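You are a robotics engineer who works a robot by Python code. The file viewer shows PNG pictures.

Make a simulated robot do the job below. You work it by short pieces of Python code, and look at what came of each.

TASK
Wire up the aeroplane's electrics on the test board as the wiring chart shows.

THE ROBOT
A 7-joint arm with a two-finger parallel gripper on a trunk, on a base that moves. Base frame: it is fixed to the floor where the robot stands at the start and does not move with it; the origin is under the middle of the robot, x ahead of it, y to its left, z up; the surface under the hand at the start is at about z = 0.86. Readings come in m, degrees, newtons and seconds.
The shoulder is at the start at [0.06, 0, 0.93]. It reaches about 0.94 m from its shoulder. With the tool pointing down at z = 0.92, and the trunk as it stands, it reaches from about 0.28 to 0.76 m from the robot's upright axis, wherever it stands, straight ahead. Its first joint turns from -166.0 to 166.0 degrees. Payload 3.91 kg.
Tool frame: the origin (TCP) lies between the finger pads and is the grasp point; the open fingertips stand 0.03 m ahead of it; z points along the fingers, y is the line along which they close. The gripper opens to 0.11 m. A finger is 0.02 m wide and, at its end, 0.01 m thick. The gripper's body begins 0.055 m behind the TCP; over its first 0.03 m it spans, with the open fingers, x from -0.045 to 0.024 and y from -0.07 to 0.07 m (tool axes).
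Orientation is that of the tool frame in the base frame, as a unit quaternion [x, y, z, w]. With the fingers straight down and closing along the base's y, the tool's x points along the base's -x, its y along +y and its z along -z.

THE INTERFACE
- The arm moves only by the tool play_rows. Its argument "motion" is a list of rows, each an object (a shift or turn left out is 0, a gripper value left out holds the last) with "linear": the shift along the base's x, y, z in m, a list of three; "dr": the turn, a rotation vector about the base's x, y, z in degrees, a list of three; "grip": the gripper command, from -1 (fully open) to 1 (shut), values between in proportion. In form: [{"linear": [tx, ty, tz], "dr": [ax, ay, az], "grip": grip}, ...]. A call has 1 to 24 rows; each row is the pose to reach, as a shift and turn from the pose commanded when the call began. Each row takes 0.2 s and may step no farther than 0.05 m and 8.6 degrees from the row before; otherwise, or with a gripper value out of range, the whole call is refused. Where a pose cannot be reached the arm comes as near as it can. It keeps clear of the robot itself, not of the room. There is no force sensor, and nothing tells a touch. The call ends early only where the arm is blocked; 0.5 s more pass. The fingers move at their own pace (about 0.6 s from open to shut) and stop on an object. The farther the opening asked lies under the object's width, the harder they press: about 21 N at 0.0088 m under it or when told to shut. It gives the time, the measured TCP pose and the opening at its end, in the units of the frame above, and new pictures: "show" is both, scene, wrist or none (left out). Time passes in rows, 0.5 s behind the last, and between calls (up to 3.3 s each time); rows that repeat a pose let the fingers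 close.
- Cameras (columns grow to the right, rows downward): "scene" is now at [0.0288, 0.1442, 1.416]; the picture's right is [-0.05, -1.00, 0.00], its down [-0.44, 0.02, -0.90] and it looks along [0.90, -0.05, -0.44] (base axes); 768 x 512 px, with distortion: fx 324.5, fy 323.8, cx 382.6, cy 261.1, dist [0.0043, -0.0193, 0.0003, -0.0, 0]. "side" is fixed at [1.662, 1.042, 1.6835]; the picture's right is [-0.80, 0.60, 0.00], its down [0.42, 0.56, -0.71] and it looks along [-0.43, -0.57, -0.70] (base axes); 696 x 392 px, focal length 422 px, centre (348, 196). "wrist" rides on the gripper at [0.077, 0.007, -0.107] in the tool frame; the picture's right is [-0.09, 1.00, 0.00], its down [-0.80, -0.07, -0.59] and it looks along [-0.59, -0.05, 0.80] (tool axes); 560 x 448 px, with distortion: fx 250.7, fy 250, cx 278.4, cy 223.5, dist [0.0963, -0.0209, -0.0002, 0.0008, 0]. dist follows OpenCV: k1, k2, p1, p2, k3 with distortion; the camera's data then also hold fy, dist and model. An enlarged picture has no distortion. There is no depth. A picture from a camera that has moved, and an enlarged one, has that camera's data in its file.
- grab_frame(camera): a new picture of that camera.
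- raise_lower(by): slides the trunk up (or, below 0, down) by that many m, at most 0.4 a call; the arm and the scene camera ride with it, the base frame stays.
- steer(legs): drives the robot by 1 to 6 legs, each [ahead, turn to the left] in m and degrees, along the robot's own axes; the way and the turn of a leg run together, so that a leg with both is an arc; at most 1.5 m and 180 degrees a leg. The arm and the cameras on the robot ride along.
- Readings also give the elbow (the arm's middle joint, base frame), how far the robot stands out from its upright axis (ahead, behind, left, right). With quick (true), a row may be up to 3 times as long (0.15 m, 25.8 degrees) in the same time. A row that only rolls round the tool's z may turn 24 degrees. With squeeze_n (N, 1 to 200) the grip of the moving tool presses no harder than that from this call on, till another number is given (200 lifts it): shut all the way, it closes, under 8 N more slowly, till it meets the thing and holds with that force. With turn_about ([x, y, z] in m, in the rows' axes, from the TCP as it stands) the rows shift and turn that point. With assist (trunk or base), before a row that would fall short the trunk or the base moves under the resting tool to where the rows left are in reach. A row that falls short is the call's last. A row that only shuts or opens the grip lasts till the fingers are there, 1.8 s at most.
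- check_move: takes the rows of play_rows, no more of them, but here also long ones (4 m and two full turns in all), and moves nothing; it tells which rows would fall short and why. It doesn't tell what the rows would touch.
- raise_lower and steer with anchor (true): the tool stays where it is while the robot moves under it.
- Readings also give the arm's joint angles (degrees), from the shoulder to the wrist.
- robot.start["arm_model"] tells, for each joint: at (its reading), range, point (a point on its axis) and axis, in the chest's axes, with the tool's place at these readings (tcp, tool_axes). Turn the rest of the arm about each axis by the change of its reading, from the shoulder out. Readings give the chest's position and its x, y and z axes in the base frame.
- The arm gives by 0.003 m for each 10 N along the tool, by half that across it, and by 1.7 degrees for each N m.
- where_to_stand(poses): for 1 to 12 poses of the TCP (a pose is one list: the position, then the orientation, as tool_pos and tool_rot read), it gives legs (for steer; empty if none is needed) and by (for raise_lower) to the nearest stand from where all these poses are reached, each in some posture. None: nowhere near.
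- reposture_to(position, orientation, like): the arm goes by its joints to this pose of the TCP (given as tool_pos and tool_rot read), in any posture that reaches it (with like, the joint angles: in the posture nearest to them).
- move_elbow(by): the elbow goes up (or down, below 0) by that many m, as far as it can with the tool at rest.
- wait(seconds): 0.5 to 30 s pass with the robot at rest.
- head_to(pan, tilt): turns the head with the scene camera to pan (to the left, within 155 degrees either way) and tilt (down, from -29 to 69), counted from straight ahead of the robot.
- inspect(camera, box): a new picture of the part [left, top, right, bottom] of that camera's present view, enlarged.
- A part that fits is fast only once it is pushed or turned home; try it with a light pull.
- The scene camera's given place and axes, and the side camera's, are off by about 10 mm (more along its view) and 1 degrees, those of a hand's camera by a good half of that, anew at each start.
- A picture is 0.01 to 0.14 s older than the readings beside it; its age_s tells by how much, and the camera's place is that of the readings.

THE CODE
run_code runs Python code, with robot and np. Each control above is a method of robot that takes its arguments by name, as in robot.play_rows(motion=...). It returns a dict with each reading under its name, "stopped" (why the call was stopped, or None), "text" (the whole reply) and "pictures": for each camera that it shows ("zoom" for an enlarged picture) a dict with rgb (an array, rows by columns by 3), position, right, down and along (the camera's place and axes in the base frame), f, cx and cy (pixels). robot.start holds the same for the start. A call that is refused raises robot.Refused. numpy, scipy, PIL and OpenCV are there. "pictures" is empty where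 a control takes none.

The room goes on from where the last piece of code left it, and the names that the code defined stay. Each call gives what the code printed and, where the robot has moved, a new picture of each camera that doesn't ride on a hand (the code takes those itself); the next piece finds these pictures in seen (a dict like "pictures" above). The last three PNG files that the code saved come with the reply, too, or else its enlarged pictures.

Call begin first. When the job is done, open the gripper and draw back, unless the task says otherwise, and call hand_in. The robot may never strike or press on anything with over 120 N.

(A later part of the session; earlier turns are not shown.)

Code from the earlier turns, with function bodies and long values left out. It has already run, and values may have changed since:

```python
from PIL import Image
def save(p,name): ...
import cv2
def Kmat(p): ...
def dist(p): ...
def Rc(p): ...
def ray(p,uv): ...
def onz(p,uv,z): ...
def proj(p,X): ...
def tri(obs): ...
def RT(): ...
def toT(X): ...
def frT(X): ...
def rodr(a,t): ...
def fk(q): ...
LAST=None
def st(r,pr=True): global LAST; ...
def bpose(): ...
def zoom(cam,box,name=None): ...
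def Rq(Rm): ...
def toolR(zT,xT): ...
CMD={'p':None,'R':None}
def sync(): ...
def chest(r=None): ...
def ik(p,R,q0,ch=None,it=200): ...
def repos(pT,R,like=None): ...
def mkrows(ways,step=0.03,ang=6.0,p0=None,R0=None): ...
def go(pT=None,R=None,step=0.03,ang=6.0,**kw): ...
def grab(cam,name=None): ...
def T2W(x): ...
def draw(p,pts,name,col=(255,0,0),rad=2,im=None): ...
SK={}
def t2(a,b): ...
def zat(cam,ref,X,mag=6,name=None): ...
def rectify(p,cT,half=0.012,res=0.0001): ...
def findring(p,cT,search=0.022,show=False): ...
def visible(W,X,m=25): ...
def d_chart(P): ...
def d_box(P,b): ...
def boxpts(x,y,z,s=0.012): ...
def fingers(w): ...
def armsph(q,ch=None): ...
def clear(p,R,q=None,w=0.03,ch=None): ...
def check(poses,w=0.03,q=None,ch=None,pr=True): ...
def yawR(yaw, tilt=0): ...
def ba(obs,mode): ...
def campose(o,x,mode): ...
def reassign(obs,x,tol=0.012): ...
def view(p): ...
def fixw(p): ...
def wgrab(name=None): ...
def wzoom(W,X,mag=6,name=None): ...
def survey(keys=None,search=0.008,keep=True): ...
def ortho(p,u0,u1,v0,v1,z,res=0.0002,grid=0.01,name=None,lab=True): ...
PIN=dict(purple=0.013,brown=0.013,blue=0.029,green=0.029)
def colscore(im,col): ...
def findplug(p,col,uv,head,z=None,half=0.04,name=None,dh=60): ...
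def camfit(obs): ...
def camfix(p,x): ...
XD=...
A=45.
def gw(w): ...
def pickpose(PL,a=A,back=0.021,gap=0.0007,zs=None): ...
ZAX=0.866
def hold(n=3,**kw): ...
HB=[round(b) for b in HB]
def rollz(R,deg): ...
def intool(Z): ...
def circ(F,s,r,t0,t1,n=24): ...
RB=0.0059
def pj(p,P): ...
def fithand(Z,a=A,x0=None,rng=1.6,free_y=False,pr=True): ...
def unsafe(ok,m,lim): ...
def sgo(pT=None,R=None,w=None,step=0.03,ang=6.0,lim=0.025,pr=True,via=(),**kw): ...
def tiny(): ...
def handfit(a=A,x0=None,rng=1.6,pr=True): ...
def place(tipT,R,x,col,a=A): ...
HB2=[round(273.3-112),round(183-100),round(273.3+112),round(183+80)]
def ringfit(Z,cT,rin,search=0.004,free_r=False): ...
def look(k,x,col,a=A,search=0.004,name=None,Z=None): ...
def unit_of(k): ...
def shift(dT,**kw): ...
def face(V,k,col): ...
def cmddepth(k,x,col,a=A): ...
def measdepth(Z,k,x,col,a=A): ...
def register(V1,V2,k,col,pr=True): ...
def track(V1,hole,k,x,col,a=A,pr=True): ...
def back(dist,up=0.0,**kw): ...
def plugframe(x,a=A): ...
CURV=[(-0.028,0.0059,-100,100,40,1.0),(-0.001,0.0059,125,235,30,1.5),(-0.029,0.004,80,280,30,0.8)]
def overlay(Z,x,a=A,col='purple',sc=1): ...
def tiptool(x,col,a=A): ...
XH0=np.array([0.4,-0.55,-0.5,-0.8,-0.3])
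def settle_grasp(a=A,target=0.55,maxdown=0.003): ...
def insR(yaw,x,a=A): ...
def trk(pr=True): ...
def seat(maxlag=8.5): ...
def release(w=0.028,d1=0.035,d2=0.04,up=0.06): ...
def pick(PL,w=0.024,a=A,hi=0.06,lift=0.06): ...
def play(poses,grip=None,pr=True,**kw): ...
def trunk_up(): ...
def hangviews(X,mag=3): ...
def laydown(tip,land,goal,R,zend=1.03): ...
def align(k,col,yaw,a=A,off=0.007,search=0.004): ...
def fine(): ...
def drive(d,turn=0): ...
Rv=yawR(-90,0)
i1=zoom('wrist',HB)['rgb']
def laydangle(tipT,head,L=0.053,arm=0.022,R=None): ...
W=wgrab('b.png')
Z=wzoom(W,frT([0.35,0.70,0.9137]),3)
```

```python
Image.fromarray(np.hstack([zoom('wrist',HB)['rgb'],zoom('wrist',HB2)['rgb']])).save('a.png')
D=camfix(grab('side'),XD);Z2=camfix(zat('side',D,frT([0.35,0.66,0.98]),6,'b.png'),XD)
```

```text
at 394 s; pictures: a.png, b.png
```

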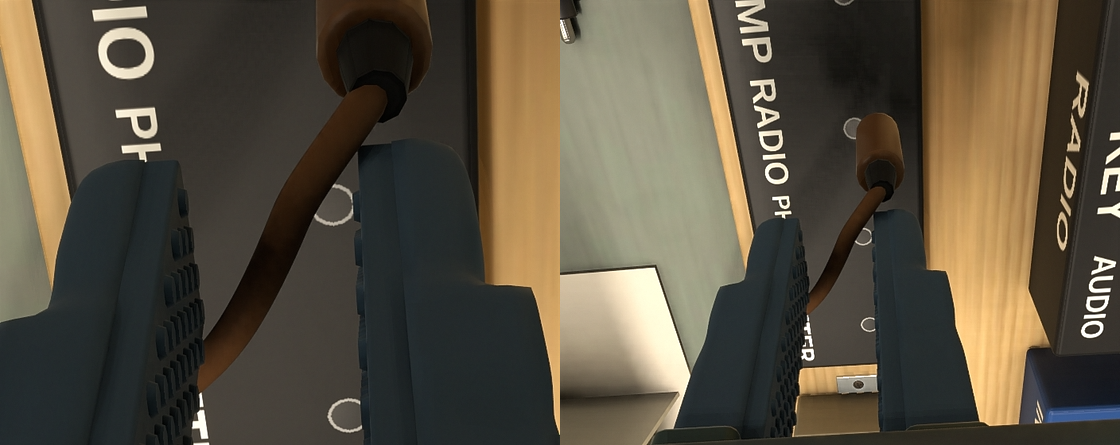

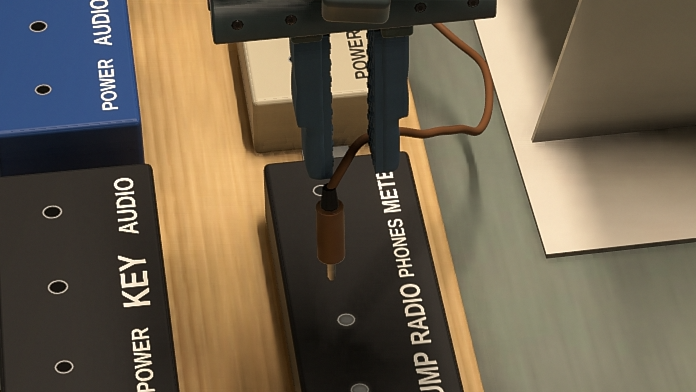

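```python
Zw=fixw(zoom('wrist',HB));X=tri([(Zw,(376,98)),(Z2,(330,190))]);jt=toT(X[0]);print('joint rel TCP',jt-toT(CMD['p']),X[1])
o=jt-toT(CMD['p'])
tipT=np.array([0.353,0.73,0.9077]);P=lambda th:tipT+[0,-0.053*np.sin(np.radians(th)),0.053*np.cos(np.radians(th))+0.0065*np.sin(np.radians(th))]-o
sgo(P(0)+[0,0,0.02],Rv,step=0.006,pr=False);robot.wait(seconds=2)
e=P(90);e[2]=max(e[2],0.9077+0.034)
sgo(e,Rv,step=0.004,via=[(P(t),Rv) for t in (0,10,20,30,45,60,75)])
i1=zoom('wrist',HB2)['rgb']
for w in (0.024,0.034,0.05): hold(2,grip=gw(w),pr=False)
i2=zoom('wrist',HB2)['rgb']
sgo(toT(CMD['p'])+[0,0,0.03],Rv,step=0.008,pr=False)
sgo([0.35,0.66,1.03],Rv)
W=wgrab('b.png');Z=wzoom(W,frT([0.35,0.70,0.9137]),3)
PL=findplug(Z,'brown',(0.34,0.70),90,z=0.9137,half=0.035,name='a.png');Image.fromarray(np.hstack([i1,i2])).save('c.png')
```

```text
joint rel TCP [ 0.0094  0.0135 -0.0338] [0.0002, 0.0002]
t 405.9 stop None T [0.3427 0.6647 0.9476] w 0.0163 q [-10.2, 43.4, -39.4, 116.7, 46.4, 37.1, 29.3] base [-0.1318  0.8244] 0.0 chest z 1.1624 elb [0.2098 0.8531 1.4178]
   clear {'h_chart': 0.07, 'f_tab': 0.058, 'h_box': 0.078, 'f_box': 0.01}
t 410.3 stop None T [0.3493 0.6593 1.029 ] w 0.0502 q [-16.0, 35.8, -47.7, 114.1, 36.6, 46.6, 37.1] base [-0.1318  0.8244] 0.0 chest z 1.1624 elb [0.1703 0.8626 1.455 ]
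   clear {}
  plug brown 0.3272 0.7154 head 11.8 fit 0.78
at 410 s; pictures: scene, side, b.png, a.png, c.png
```

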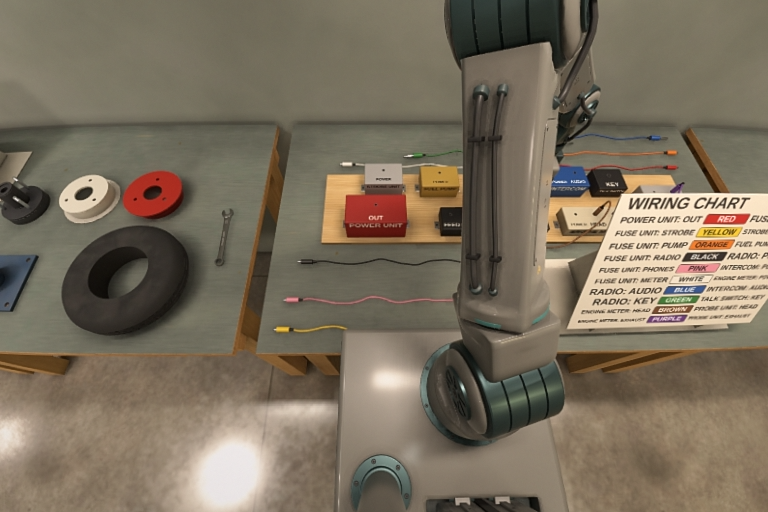

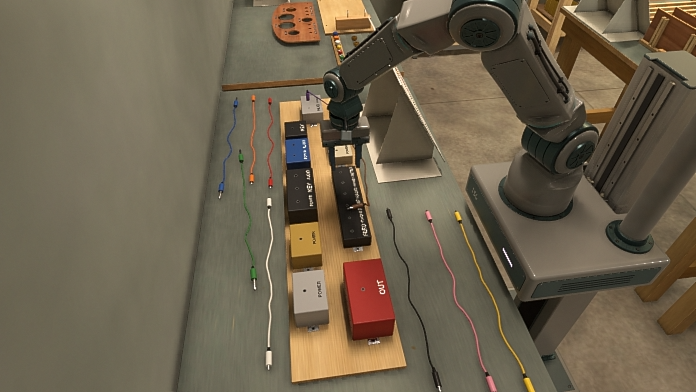

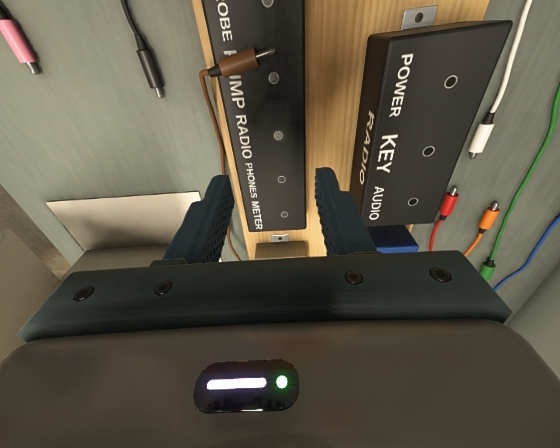

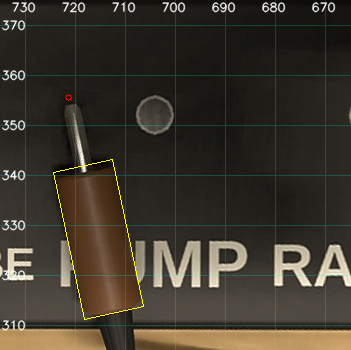

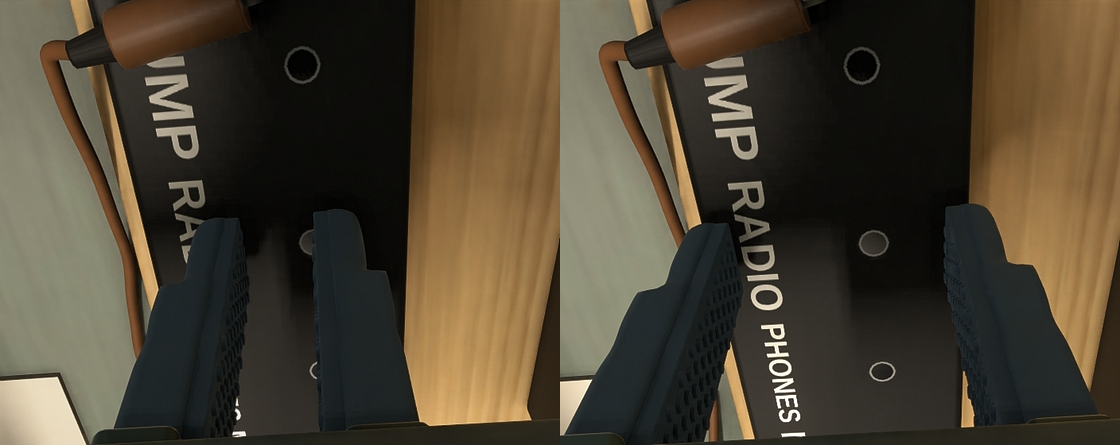

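```python
sgo([0.36,0.72,1.06],yawR(0,0),grip=gw(0.028),pr=False)
drive(-0.10)
sgo([0.36,0.72,1.02],yawR(12,0))
W=wgrab();Z=wzoom(W,frT([0.327,0.715,0.9137]),3)
PL=findplug(Z,'brown',(0.327,0.715),12,z=0.9137,half=0.03,dh=20,name='c.png')
pT,R=pickpose(PL,gap=0.0012);ok,m,q=check(mkrows([(frT(pT+[0,0,0.06]),R),(frT(pT),R)]),w=0.026)
if PL['fit']>0.7: XH=pick(PL,w=0.026)
```

```text
t 416.8 stop None T [0.3603 0.7203 1.0603] w 0.028 q [-7.9, 37.0, -26.7, 94.4, 19.4, 53.1, -26.0] base [-0.2307  0.8263] -0.2 chest z 1.1618 elb [0.0832 0.8418 1.4449]
t 417.9 stop None T [0.3608 0.7194 1.0191] w 0.028 q [-4.3, 39.8, -21.8, 95.7, 18.8, 48.1, -37.9] base [-0.2306  0.8262] -0.2 chest z 1.1618 elb [0.0976 0.8342 1.4321]
   clear {}
  plug brown 0.3281 0.7158 head 11.3 fit 0.86
  check ik True jm 15 q [ 73.  67.  60. 130.  27. -30. -90.] {'h_chart': 0.041, 'h_wall': 0.363, 'h_tab': 0.081, 'f_tab': 0.049, 'h_box': 0.064, 'f_box': 0.001, 'a_chart': 0.001, 'a_wall': 0.376, 'a_box': 0.114}
t 421.2 stop None T [0.3085 0.7109 0.9965] w 0.0252 q [73.1, 52.9, 60.8, 131.7, 29.6, -21.8, -82.2] base [-0.2306  0.8262] -0.2 chest z 1.1618 elb [-0.0491  0.533   1.3755]
REFUSED at row 0 of 4 True [ 72.  59.  59. 131.  26. -26. -83.] {'h_chart': 0.041, 'h_wall': 0.461, 'h_tab': 0.106, 'f_tab': 0.074, 'h_box': 0.086, 'f_box': 0.027, 'a_chart': 0.013, 'a_wall': 0.505, 'a_box': 0.135}
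Traceback (most recent call last):
  File "code62", line 8, in <module>
    if PL['fit']>0.7: XH=pick(PL,w=0.026)
                         ~~~~^^^^^^^^^^^^
  File "code52", line 5, in pick
    sgo(pT+[0,0,0.014],R,step=0.012,pr=False);sgo(pT+[0,0,0.001],R,step=0.004)
    ~~~^^^^^^^^^^^^^^^^^^^^^^^^^^^^^^^^^^^^^^
  File "code29", line 17, in sgo
    if unsafe(ok,m,lim): st(LAST);print('REFUSED at row',i,'of',len(ps),ok,np.round(q),{k:round(float(v),3) for k,v in m.items()}); raise RuntimeError('unsafe')
                                                                                                                                    ^^^^^^^^^^^^^^^^^^^^^^^^^^^^
RuntimeError: unsafe
at 421 s; pictures: scene, side, c.png
```

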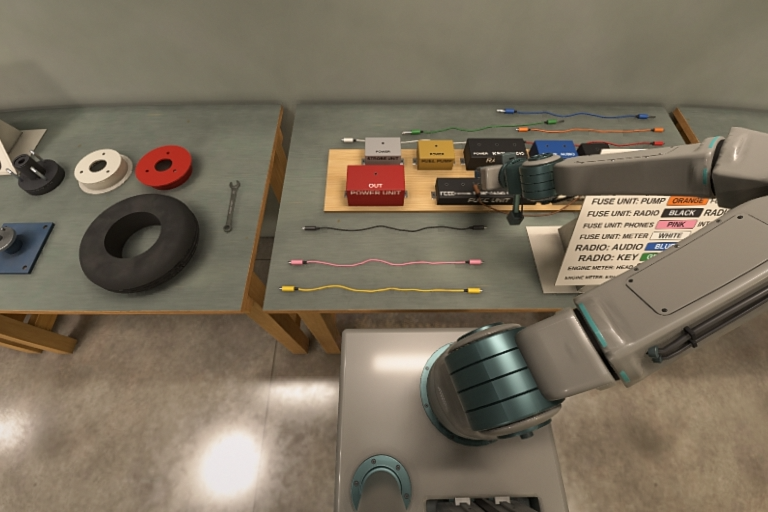

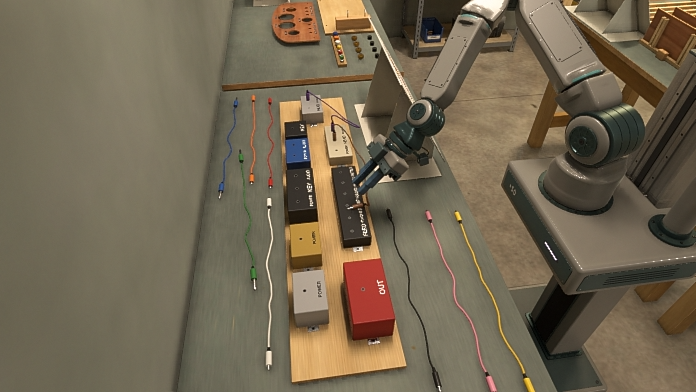

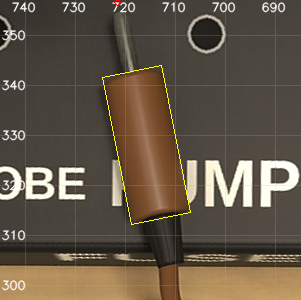

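```python
r=st(robot.move_elbow(by=0.15));print({k:round(float(v),3) for k,v in clear(CMD['p'],CMD['R'],r['joint angles']).items()},np.linalg.norm(np.array(r['tool_pos'])-CMD['p']))
ok,m,q=check(mkrows([(frT(pT),R)]),w=0.026)
if m['a_chart']>0.03: XH=pick(PL,w=0.026,hi=0.05)
```

```text
t 423.3 stop None T [0.3085 0.7109 0.9979] w 0.0252 q [38.2, 32.8, 17.4, 131.6, -41.0, -26.0, 5.6] base [-0.2306  0.8262] -0.2 chest z 1.1616 elb [0.0184 0.6876 1.4592]
{'h_chart': 0.041, 'h_wall': 0.461, 'h_tab': 0.141, 'f_tab': 0.109, 'h_box': 0.118, 'f_box': 0.061, 'a_chart': 0.041, 'a_wall': 0.504, 'a_box': 0.165} 0.0012447760939866403
  check ik True jm 16 q [ 33.  42.  12. 130. -34. -34.  -3.] {'h_chart': 0.041, 'h_wall': 0.461, 'h_tab': 0.081, 'f_tab': 0.049, 'h_box': 0.064, 'f_box': 0.001, 'a_chart': 0.039, 'a_wall': 0.505, 'a_box': 0.114}
t 426.2 stop None T [0.3094 0.7125 0.9384] w 0.0252 q [33.7, 41.9, 12.2, 130.2, -35.0, -33.2, -2.2] base [-0.2306  0.8262] -0.2 chest z 1.1616 elb [0.0633 0.6781 1.4232]
   clear {'h_chart': 0.041, 'f_tab': 0.05, 'h_box': 0.065, 'f_box': 0.002, 'a_chart': 0.037}
  hand fit [ 2.49 -0.43  0.33 -0.48 -0.18] edges [0.48 0.77 0.62]
  hand fit [ 0.13 -0.55  0.24  0.23 -1.54] edges [0.55 0.66 0.62]
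  width 0.0103
  hand fit [ 0.09 -0.58  0.31 -0.01 -1.68] edges [0.59 0.62 0.63]
at 430 s; pictures: scene, side, a.png
```

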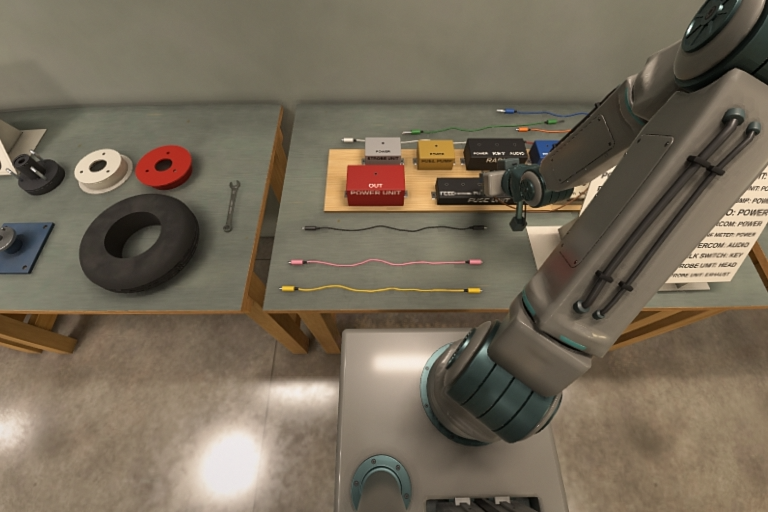

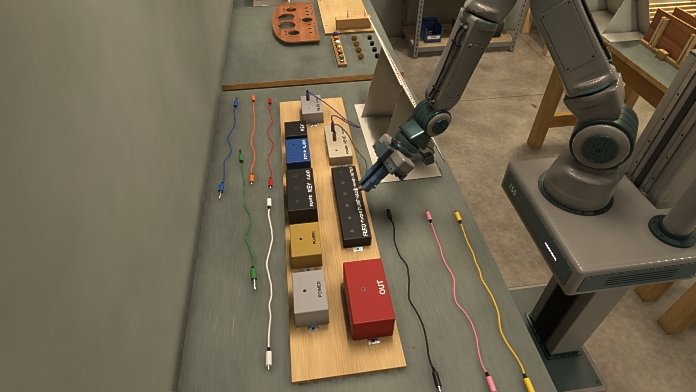

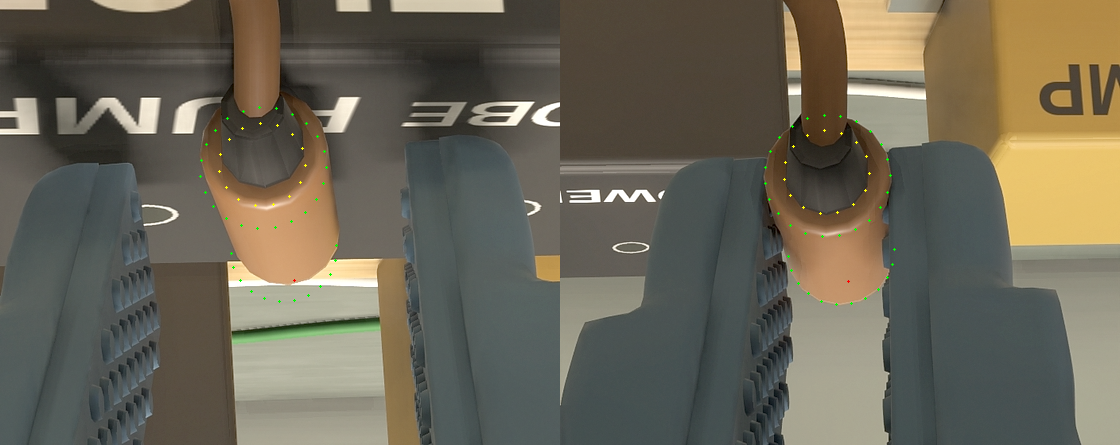

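```python
sgo([0.37,0.70,1.06],yawR(12,-20),ang=4,pr=False)
sgo([0.40,0.67,1.09],yawR(50,10),ang=5)
sgo([0.40,0.62,1.12],yawR(90,A),ang=5)
drive(0.20)
Z,XH=handfit();RI=insR(90,XH)
sgo([0.39,0.50,1.23],RI,step=0.02,pr=False)
sgo([0.37,0.37,1.25],RI,step=0.02,pr=False)
sgo([0.37,0.25,1.19],RI,step=0.02,pr=False)
sgo([0.38,0.22,1.10],RI,step=0.02,pr=False)
sgo([0.413,0.26,1.04],RI,step=0.015)
W=wgrab('b.png')
SK['pHEAD']=SK['pHEAD']+[0.001,0,0]
ok=align('pHEAD','brown',90)
```

```text
t 436.3 stop None T [0.4005 0.67   1.0897] w 0.0105 q [41.8, 53.7, 55.3, 75.7, -49.9, 81.1, -33.7] base [-0.2306  0.8262] -0.2 chest z 1.1617 elb [0.0865 0.636  1.3706]
   clear {}
t 439.1 stop None T [0.3995 0.621  1.1202] w 0.0109 q [35.0, 47.8, 46.8, 86.5, -79.7, 83.6, -56.8] base [-0.2306  0.8262] -0.2 chest z 1.1641 elb [0.0874 0.6768 1.4001]
   clear {}
t 443.7 stop None T [0.3978 0.6201 1.12  ] w 0.0109 q [55.4, 23.3, 53.9, 127.7, -75.1, 67.8, -43.2] base [-0.0327  0.8246] 0.3 chest z 1.1606 elb [0.1445 0.6995 1.5024]
  hand fit [ 0.12 -0.55 -0.12 -0.41 -0.47] edges [0.58 0.89 0.83]
t 453.4 stop None T [0.4118 0.26   1.0381] w 0.0109 q [69.4, 50.4, 33.8, 89.6, -94.2, 48.4, -71.8] base [-0.0328  0.8246] 0.3 chest z 1.1632 elb [0.1536 0.5402 1.3797]
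   clear {}
  hand fit [ 0.28 -0.58  0.36 -0.06 -0.33] edges [0.67 0.76 0.88]
t 456.3 stop None T [0.4126 0.2612 0.9739] w 0.0109 q [68.1, 56.7, 31.9, 89.2, -101.1, 47.7, -64.7] base [-0.0328  0.8246] 0.3 chest z 1.1617 elb [0.1696 0.5251 1.3435]
   clear {'h_box': 0.078, 'f_box': 0.027, 'a_chart': 0.05}
  hand fit [ 0.41 -0.54  0.67  0.03 -0.04] edges [0.66 0.62 0.89]
  hole-SK [-0.05  0.13  0.  ] hole-tip [ 1.26  7.75 -8.12] score 0.47 r 2.0
  cmd depth -3.58 meas -2.78 tracked hole-tip [-0.26 -0.23 -3.  ] q 0.69
at 458 s; pictures: scene, side, b.png, a.png
```

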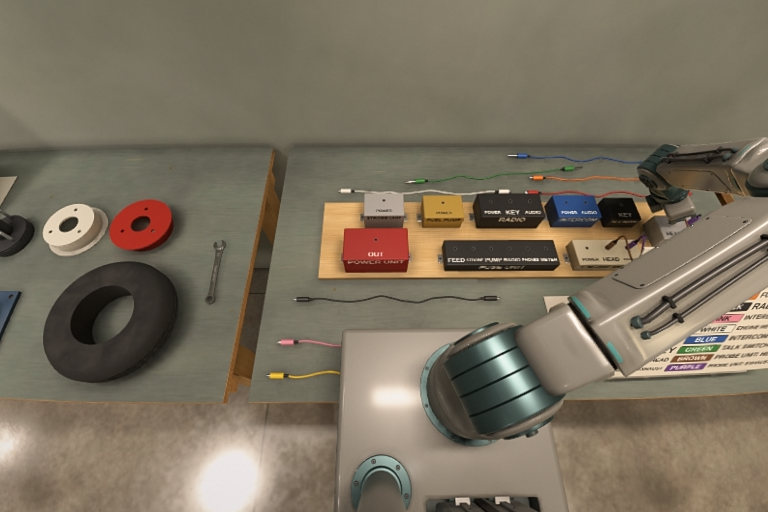

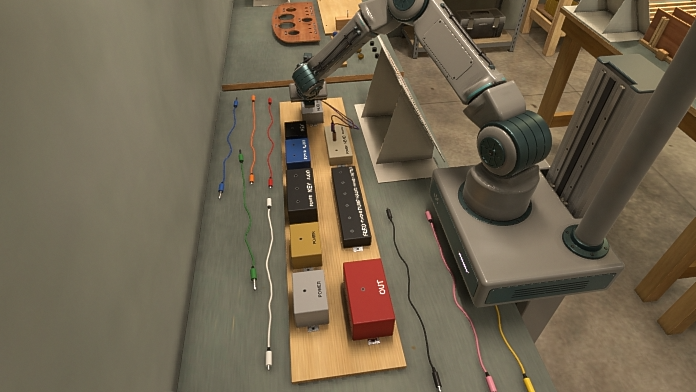

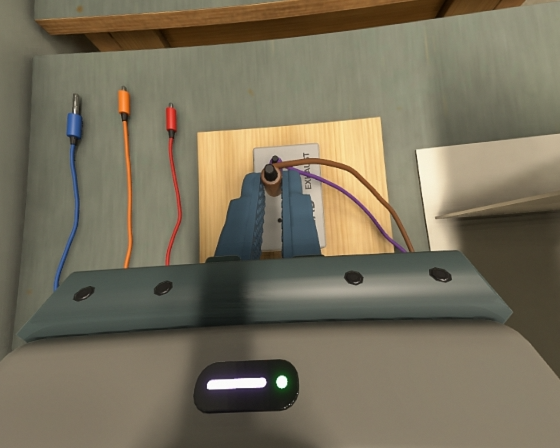

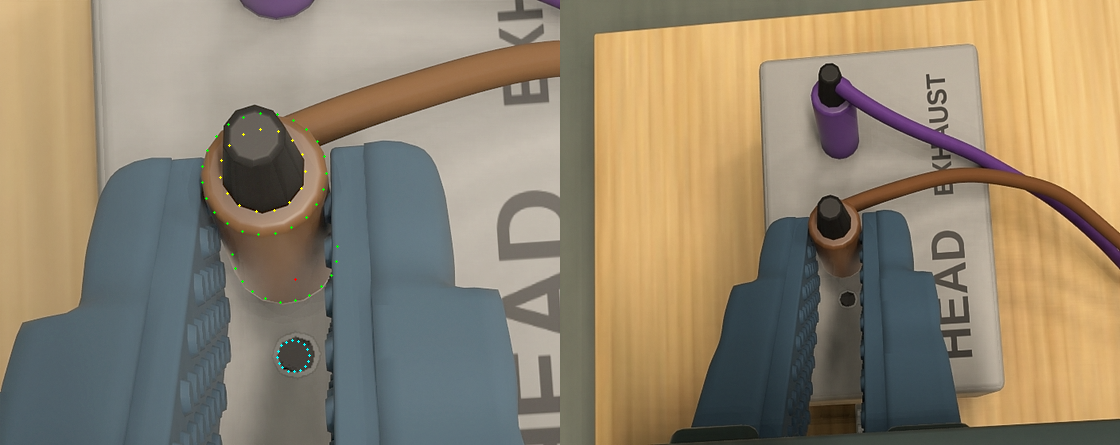

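```python
ok=seat(maxlag=9)
if ok:
    release()
    r=st(robot.move_elbow(by=0.1))
    W=wgrab('a.png')
```

```text
cmd/tracked/meas: -1.6/-1.6/-0.8 0.4/0.6/0.8 2.4/2.9/2.9 4.4/3.9/4.3 6.4/6.5/7.2 9.9/7.6/8.4 13.4/8.9/10.1 14.7/9.2/10.1 16.0/9.6/10.3 17.3/12.3/13.0 18.6/13.6/14.2 19.9/13.6/13.8 21.2/13.5/14.1
  end: off [ 0.31  0.23 13.54] q 0.66 hand change [ 0.    0.    0.26 -0.15  0.42] still 2
  light pull of 2 mm: plug moved -0.40 mm
  seated
t 473.9 stop None T [0.4137 0.3248 1.0654] w 0.028 q [68.9, 43.5, 37.1, 99.2, -92.1, 51.6, -67.1] base [-0.0328  0.8246] 0.3 chest z 1.1644 elb [0.1474 0.5683 1.4205]
   clear {}
t 474.9 stop None T [0.4139 0.3244 1.0652] w 0.028 q [59.4, 39.8, 23.3, 99.1, -85.6, 43.8, -67.5] base [-0.0328  0.8246] 0.3 chest z 1.1614 elb [0.176  0.6006 1.4333]
at 475 s; pictures: scene, side, b.png, a.png
```

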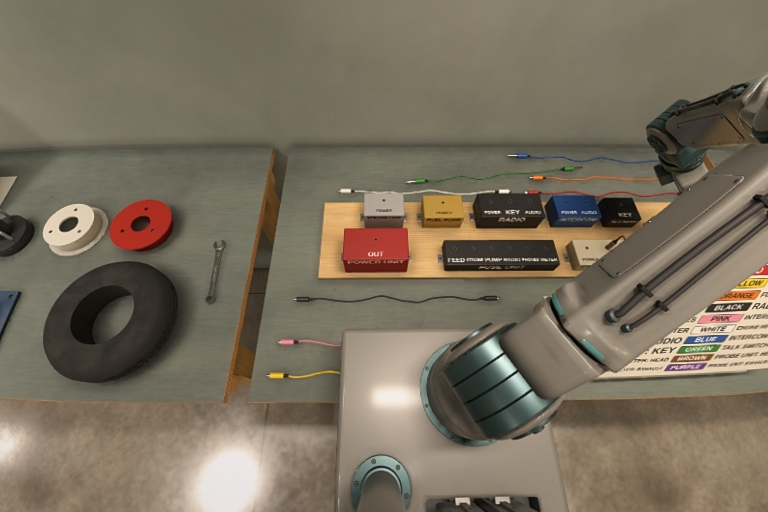

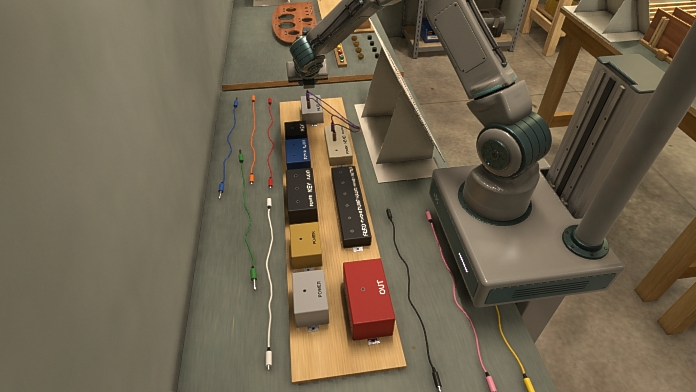

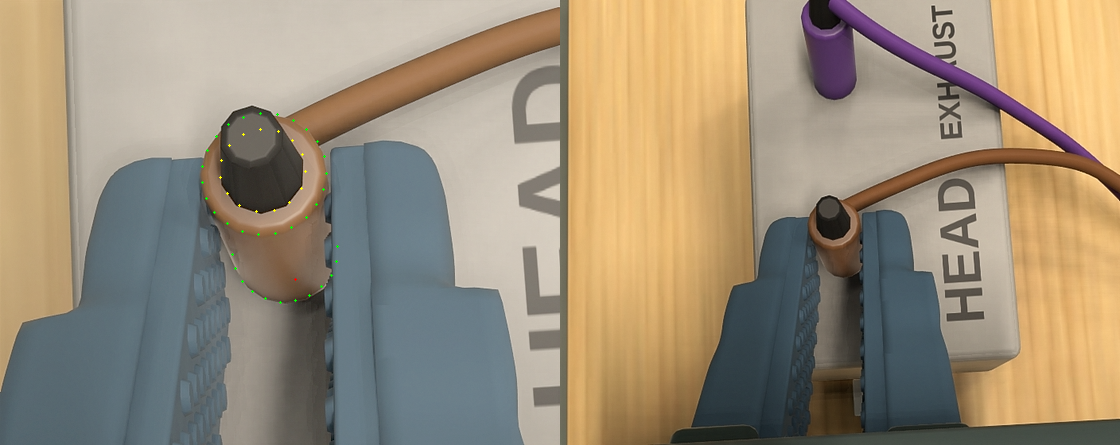

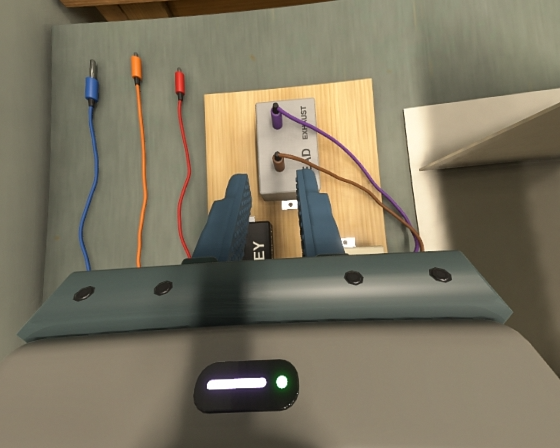

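```python
sgo([0.45,0.50,1.18],yawR(90,25),pr=False)
sgo([0.50,0.66,1.18],yawR(0,0))
def likeq(pT,R,seed=(0,30,-20,95,0,55,0)):
    q,ok=ik(frT(pT),R,seed);return q
q=likeq([0.52,0.68,1.18],yawR(-20,0));print(q)
repos([0.52,0.68,1.18],yawR(-20,0),like=q)
drive(0.06)
sgo([0.58,0.52,1.04],yawR(-90,0))
W=wgrab('b.png');Z=wzoom(W,frT([0.575,0.50,ZAX]),2.5)
PR=findplug(Z,'red',(0.55,0.505),90,dh=20);PO=findplug(Z,'orange',(0.60,0.49),90,dh=20)
Image.fromarray(np.hstack([PR['im'],PO['im']])).save('a.png')
```

```text
t 481.2 stop None T [0.4991 0.661  1.1794] w 0.028 q [44.9, 23.9, 34.0, 95.3, -14.7, 65.2, -6.9] base [-0.0328  0.8246] 0.3 chest z 1.1609 elb [0.1686 0.7121 1.4971]
   clear {}
[  3.2782  23.6543 -17.3713  91.7378   7.5399  65.7664  -2.4578]
t 483.2 stop None T [0.5201 0.6809 1.1793] w 0.028 q [3.4, 23.6, -17.3, 92.2, 7.7, 65.4, -2.4] base [-0.0328  0.8246] 0.3 chest z 1.1622 elb [0.2083 0.8008 1.4964]
t 485.5 stop None T [0.5199 0.6807 1.1795] w 0.028 q [3.3, 15.4, -18.0, 104.1, 5.5, 61.4, -3.3] base [0.0218 0.8244] 0.1 chest z 1.1634 elb [0.2186 0.8047 1.522 ]
t 488.4 stop None T [0.58   0.519  1.0397] w 0.028 q [13.1, 44.5, -29.0, 85.4, 24.2, 56.5, 41.3] base [0.0218 0.8245] 0.1 chest z 1.1634 elb [0.3622 0.7427 1.4096]
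   clear {}
  plug red 0.5524 0.5395 head 87.2 fit 0.53
  plug orange 0.6059 0.5152 head 89.8 fit 0.88
at 488 s; pictures: scene, side, b.png, a.png
```

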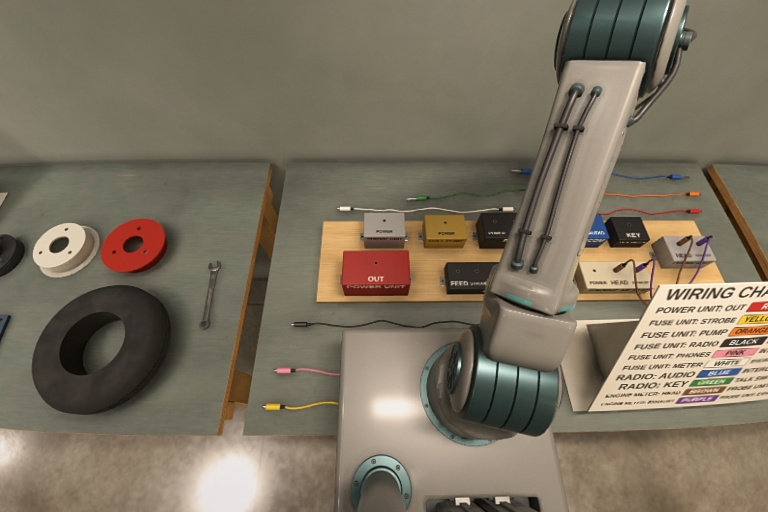

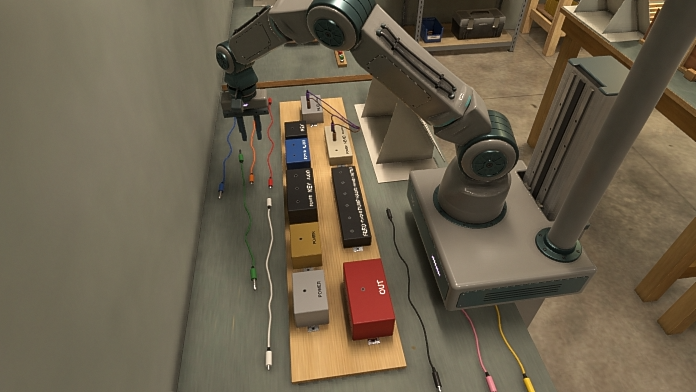

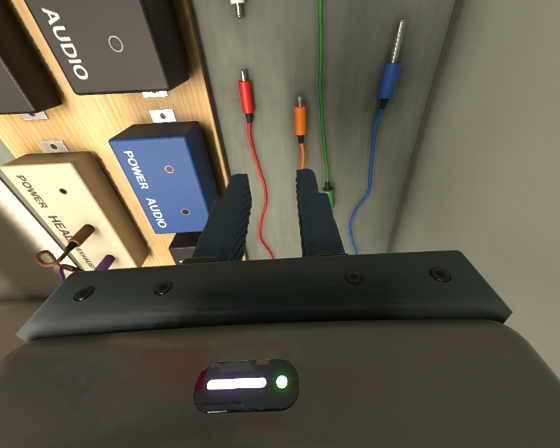

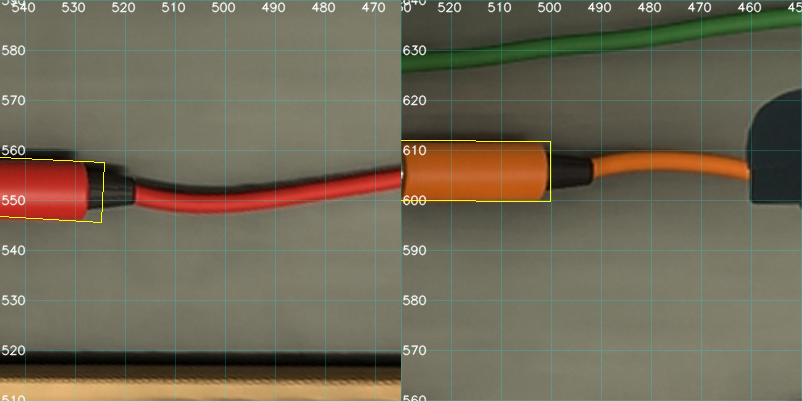

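```python
for uv in [(462,0),(430,115),(390,245)]: print('back edge',toT(onz(W,uv,0.86)))
def vpick(c,head,w=0.022,zs=0.86):
    R=yawR(head,0);p=np.array([c[0],c[1],zs+0.0315])
    sgo(p+[0,0,0.06],R,grip=gw(w),pr=False,w=w);sgo(p+[0,0,0.016],R,step=0.015,pr=False);sgo(p,R,step=0.005,pr=False);hold(4,grip=1)
    if not 0.009<LAST['width']<0.0125: raise RuntimeError('bad grasp')
    sgo(p+[0,0,0.04],R,step=0.01,pr=False);return R
def vlay(u,v0,v1,R):
    sgo([u,v0+0.025,1.375],R,step=0.008,pr=False);robot.wait(seconds=10)
    pts=[(0.025,1.34),(0.03,1.325),(0.10,1.30),(0.19,1.235),(0.28,1.135),(0.35,1.02)]
    sgo([u,v1-0.015,0.93],R,step=0.01,via=[([u,v0+a,z],R) for a,z in pts],pr=False)
    sgo([u,v1,0.8925],R,step=0.006,pr=False);hold(3,grip=gw(0.024),pr=False);sgo([u,v1,0.93],R,step=0.01,pr=False);sgo([u-0.03,v1-0.05,1.05],R)
R=vpick([0.5522,0.5425],-90)
sgo([0.555,0.52,1.10],R,step=0.015,pr=False);sgo([0.565,0.55,1.28],R,step=0.012,pr=False);sgo([0.575,0.60,1.375],R,step=0.012)
vlay(0.628,0.80,1.225,R)
tiny()
```

```text
back edge [0.7395 0.5929 0.86  ]
back edge [0.7414 0.5055 0.86  ]
back edge [0.7361 0.3198 0.86  ]
t 492.9 stop None T [0.5522 0.5423 0.8913] w 0.0104 q [15.7, 54.2, -22.0, 94.8, 30.5, 37.2, 35.8] base [0.0218 0.8244] 0.1 chest z 1.1634 elb [0.3992 0.7211 1.3557]
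t 503.5 stop None T [0.5737 0.598  1.3764] w 0.0104 q [6.5, 28.3, -33.8, 55.4, 15.7, 100.3, 55.7] base [0.0218 0.8244] 0.1 chest z 1.1639 elb [0.288  0.7816 1.4814]
   clear {}
t 548.9 stop None T [0.597  1.1738 1.0491] w 0.0246 q [-47.0, 47.6, -21.8, 74.9, 18.6, 60.7, 112.5] base [0.0218 0.8245] 0.1 chest z 1.1633 elb [0.305  1.0381 1.3934]
   clear {}
at 549 s; pictures: scene, side, t.png
```

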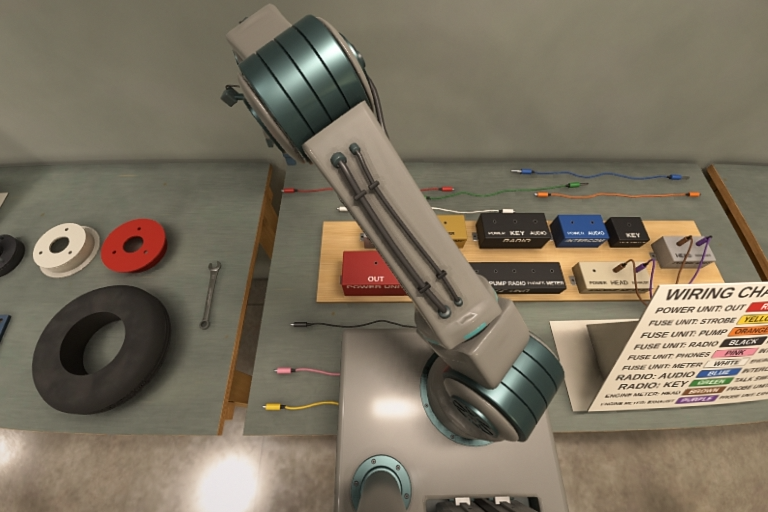

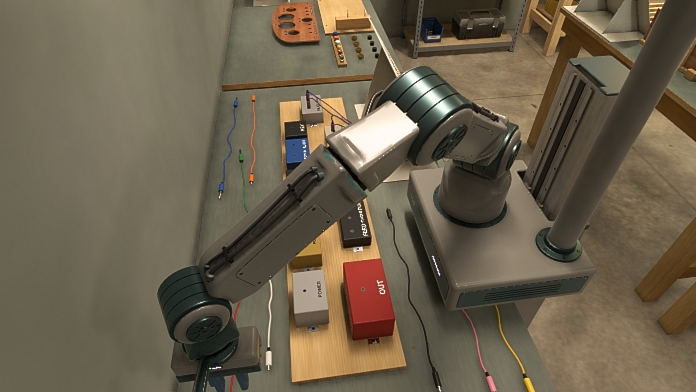

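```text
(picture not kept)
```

```python
sgo([0.58,0.80,1.10],R,pr=False)
R=vpick([0.606,0.5155],-90,w=0.019)
sgo([0.603,0.50,1.10],R,step=0.015,pr=False);sgo([0.595,0.53,1.28],R,step=0.012,pr=False);sgo([0.59,0.59,1.375],R,step=0.012)
vlay(0.669,0.785,1.205,R)
sgo([0.56,0.95,1.16],yawR(-90,10),pr=False)
W=wgrab('a.png')
sgo([0.60,0.55,1.10],yawR(-90,0),pr=False)
sgo([0.63,0.43,1.03],yawR(-90,-10))
W=wgrab('b.png');Z=wzoom(W,frT([0.64,0.41,ZAX]),2.5)
PL=findplug(Z,'green',(0.64,0.41),-90,dh=20,half=0.06,name='c.png')
```

```text
t 558.7 stop None T [0.6054 0.5139 0.8916] w 0.0109 q [18.2, 60.4, -20.6, 79.4, 26.0, 45.0, 42.1] base [0.0218 0.8244] 0.1 chest z 1.1632 elb [0.4124 0.7052 1.3216]
t 569.8 stop None T [0.5918 0.5892 1.3751] w 0.0108 q [11.8, 31.5, -27.6, 48.7, 14.5, 102.5, 57.3] base [0.0218 0.8244] 0.1 chest z 1.1632 elb [0.3042 0.76   1.4702]
   clear {}
t 623.8 stop None T [0.6376 1.1556 1.0507] w 0.0238 q [-41.7, 51.1, -20.4, 67.6, 17.8, 64.1, 110.5] base [0.0218 0.8244] 0.1 chest z 1.1634 elb [0.3308 1.026  1.3731]
   clear {'h_wall': 0.057, 'a_wall': 0.073}
t 631.8 stop None T [0.6293 0.429  1.031 ] w 0.0238 q [18.4, 56.1, -29.9, 65.0, 19.3, 58.3, 45.3] base [0.0218 0.8245] 0.1 chest z 1.1624 elb [0.3963 0.7002 1.3469]
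   clear {'h_wall': 0.066}
  plug green 0.6402 0.4149 head -84.6 fit 0.74
at 632 s; pictures: scene, side, a.png, b.png, c.png
```

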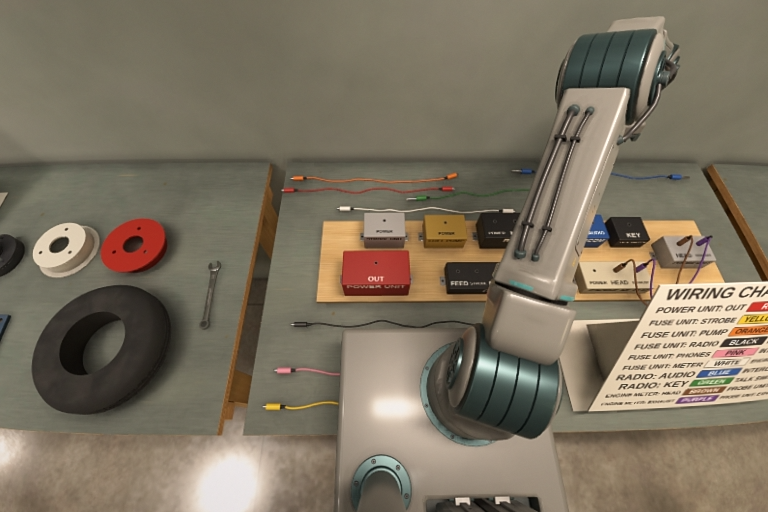

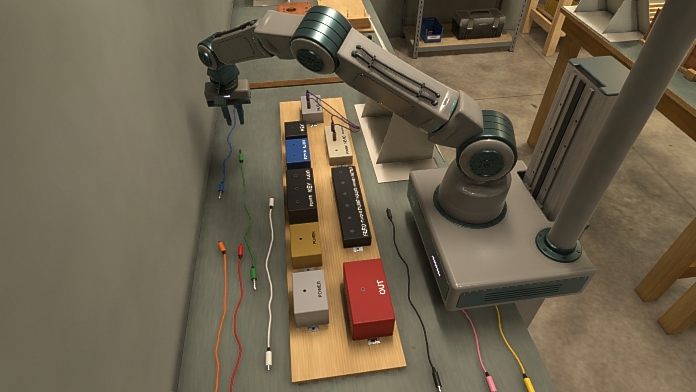

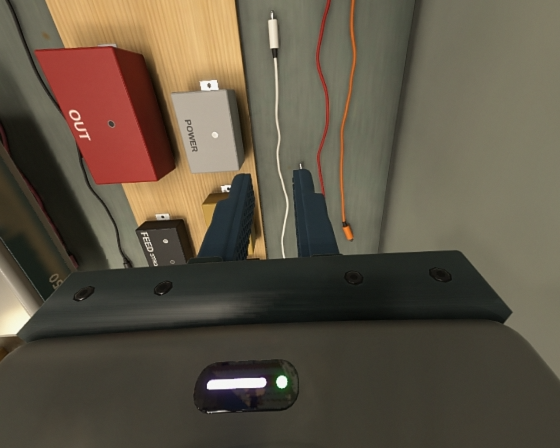

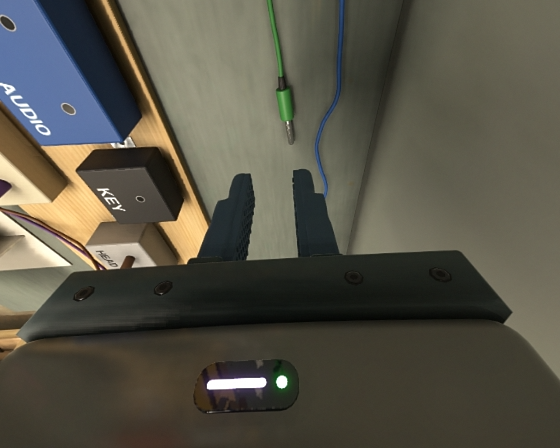

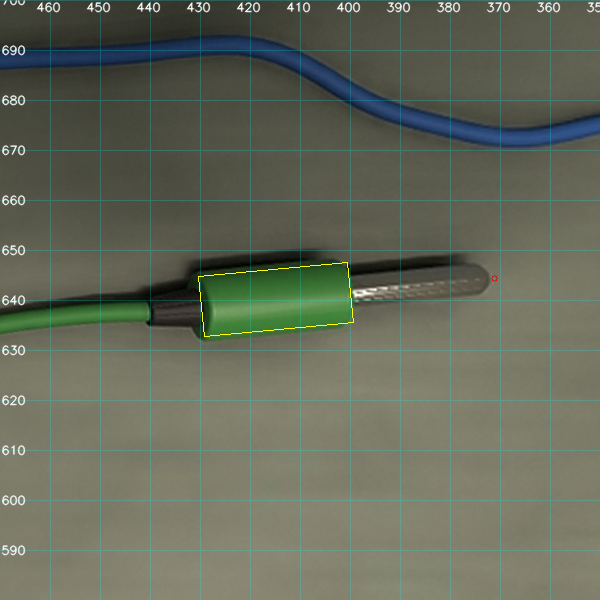

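```python
def dims(Z,PL,name=None):
    d=np.array([np.cos(np.radians(PL['h'])),np.sin(np.radians(PL['h'])),0]);n=np.array([-d[1],d[0],0])
    a=np.arange(-0.032,0.052,0.0001);b=np.arange(-0.012,0.012,0.0001);Bv,Av=np.meshgrid(b,a,indexing='ij')
    u=pj(Z,frT(PL['c']+Av.reshape(-1,1)*d+Bv.reshape(-1,1)*n)).astype(np.float32)
    im=cv2.remap(Z['rgb'],u[:,0].reshape(Av.shape),u[:,1].reshape(Av.shape),cv2.INTER_CUBIC);im=(255*(im/255.)**0.7).astype(np.uint8)
    for t in range(-30,51,5): cv2.line(im,((t+32)*10,0),((t+32)*10,12),(0,255,255),1);cv2.putText(im,str(t),((t+32)*10-8,24),0,0.35,(255,255,255),1,cv2.LINE_AA)
    for t in (-7,-6,6,7): cv2.line(im,(100,(t+12)*10),(160,(t+12)*10),(255,0,0),1);cv2.line(im,(490,(t+12)*10),(520,(t+12)*10),(255,0,0),1)
    if name: Image.fromarray(im).save(name)
    return im
sgo([0.628,0.385,0.99],yawR(-90,8))
W=wgrab();Z=wzoom(W,frT([0.64,0.405,ZAX]),4);print(toT(W['position']))
PL=findplug(Z,'green',(0.64,0.41),-85,z=0.8667,dh=12)
dims(Z,PL,'a.png');
```

```text
t 632.9 stop None T [0.6277 0.384  0.9914] w 0.0238 q [34.6, 71.3, -21.2, 36.2, 26.3, 80.8, 41.3] base [0.0218 0.8244] 0.1 chest z 1.1624 elb [0.3848 0.6033 1.2505]
   clear {'h_wall': 0.068, 'a_chart': 0.059}
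[0.6371 0.4448 1.1082]
  plug green 0.64 0.417 head -84.3 fit 0.76
at 633 s; pictures: scene, side, a.png
```

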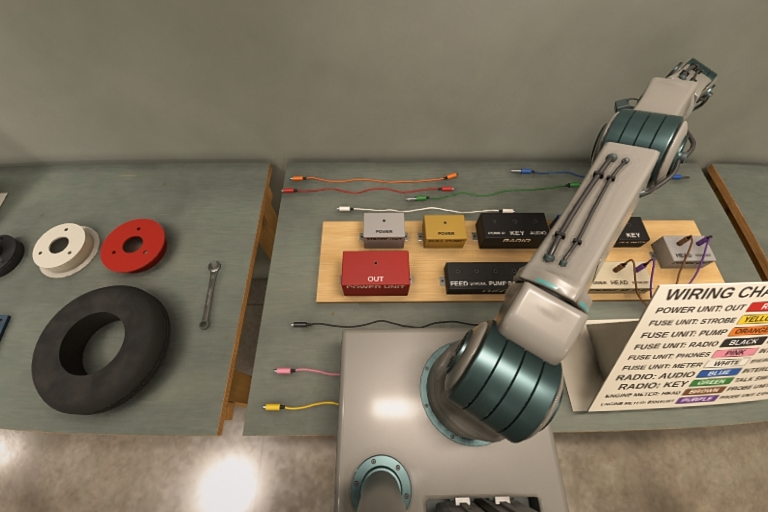

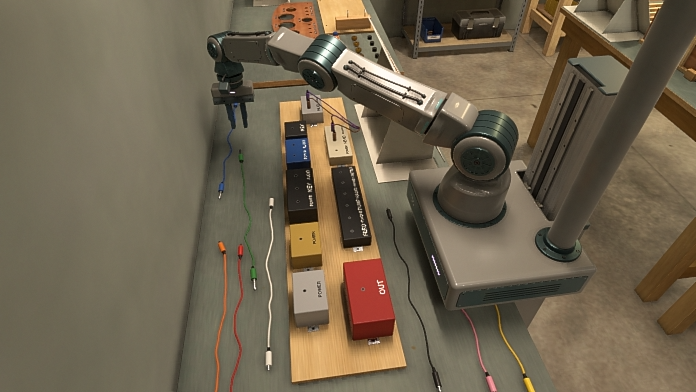

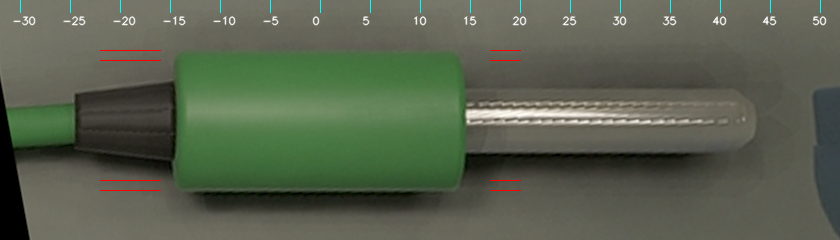

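```python
PIN.update(green=0.030,blue=0.030)
for c_ in ['red','orange','yellow','black','pink','white']: PIN[c_]=0.0095
XHN=np.array([0.4,-0.55,-0.3,-0.5,-0.4]);RAD=0.006
def setplug(col):
    global RB,CURV,XH0,RAD
    RAD=0.007 if col in ('green','blue') else 0.006;RB=RAD*0.983
    CURV=[(-0.028,RB,-100,100,40,1.0),(-0.001,RB,125,235,30,1.5),(-0.029,0.004,80,280,30,0.8)]
    XH0=XHN-[(RAD-0.006)*1000,0,0,0,0]
def pickpose(PL,a=A,back=0.021,gap=0.0007,zs=None):
    R=yawR(PL['h'],-(90-a));d=np.array([np.cos(np.radians(PL['h'])),np.sin(np.radians(PL['h'])),0])
    zs=PL['c'][2]-RAD if zs is None else zs
    corner=PL['c']+d*(0.015-back);corner[2]=zs+gap
    return toT(frT(corner)-R@np.array([0.01,0,0.03])),R
def pick(PL,w=0.024,a=A,hi=0.06,lift=0.06):
    setplug(PL['col']);pT,R=pickpose(PL,a,gap=0.0012)
    sgo(pT+[0,0,hi],R,ang=5,step=0.02,grip=gw(w),pr=False,w=w)
    sgo(pT+[0,0,0.014],R,step=0.012,pr=False);sgo(pT+[0,0,0.001],R,step=0.004)
    Za_,Zb_,x=settle_grasp(a,target=XH0[0]+0.15)
    if not 2*RAD-0.003<LAST['width']<2*RAD+0.0005: Image.fromarray(np.hstack([Za_['rgb'],Zb_['rgb']])).save('a.png');raise RuntimeError('bad grasp')
    d=np.array([np.cos(np.radians(PL['h'])),np.sin(np.radians(PL['h'])),0])
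    sgo(toT(CMD['p'])-d*lift*0.25+[0,0,lift],None,step=0.012,pr=False)
    Z,x=handfit(a,x0=x);Image.fromarray(np.hstack([overlay(Za_,XH0,a,PL['col']),overlay(Z,x,a,PL['col'])])).save('a.png');return x
PL['c'][2]=0.867
XH=pick(PL,w=0.026);R=CMD['R']
sgo([0.62,0.52,1.05],yawR(-90,-45),step=0.02,pr=False)
sgo([0.60,0.62,1.16],rollz(yawR(-90,-45),-90),pr=False)
sgo([0.61,0.74,1.25],yawR(90,A),pr=False)
sgo([0.62,0.78,1.33],None,step=0.012)
sgo([0.645,0.70,1.33],None,step=0.008)
robot.wait(seconds=10)
Z1,Z2=hangviews([0.615,0.69,0.93],4);Z,XH=handfit(x0=XH)
```

```text
t 638.1 stop None T [0.6382 0.4351 0.8904] w 0.0257 q [-5.1, 76.9, -50.6, 80.9, 15.7, 18.5, 64.3] base [0.0218 0.8244] 0.1 chest z 1.1619 elb [0.4613 0.831  1.2267]
   clear {'h_wall': 0.06, 'h_tab': 0.034, 'f_tab': 0.002, 'h_box': 0.068}
  hand fit [ 0.97 -1.12  0.77 -0.75 -0.16] edges [0.58 0.64 0.62]
  hand fit [-0.9  -0.53 -0.26  0.41  0.37] edges [0.53 0.58 0.61]
  width 0.0122
  hand fit [-0.65 -0.55  0.69  0.31  0.41] edges [0.66 0.57 0.67]
t 656.4 stop None T [0.621  0.7799 1.3313] w 0.0122 q [-29.3, 26.8, -28.8, 74.2, -32.4, 85.6, -83.3] base [0.0218 0.8244] 0.1 chest z 1.1622 elb [0.2671 0.909  1.4855]
   clear {'h_wall': 0.076}
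t 659.9 stop None T [0.6451 0.6986 1.3315] w 0.0122 q [-19.8, 29.8, -29.1, 69.7, -31.1, 80.6, -90.9] base [0.0218 0.8244] 0.1 chest z 1.1622 elb [0.2928 0.8817 1.4764]
   clear {'h_wall': 0.051, 'a_wall': 0.063}
  hand fit [-0.55 -0.55  1.    0.06  0.62] edges [0.6  0.72 0.84]
at 670 s; pictures: scene, side, a.png, b.png, c.png
```

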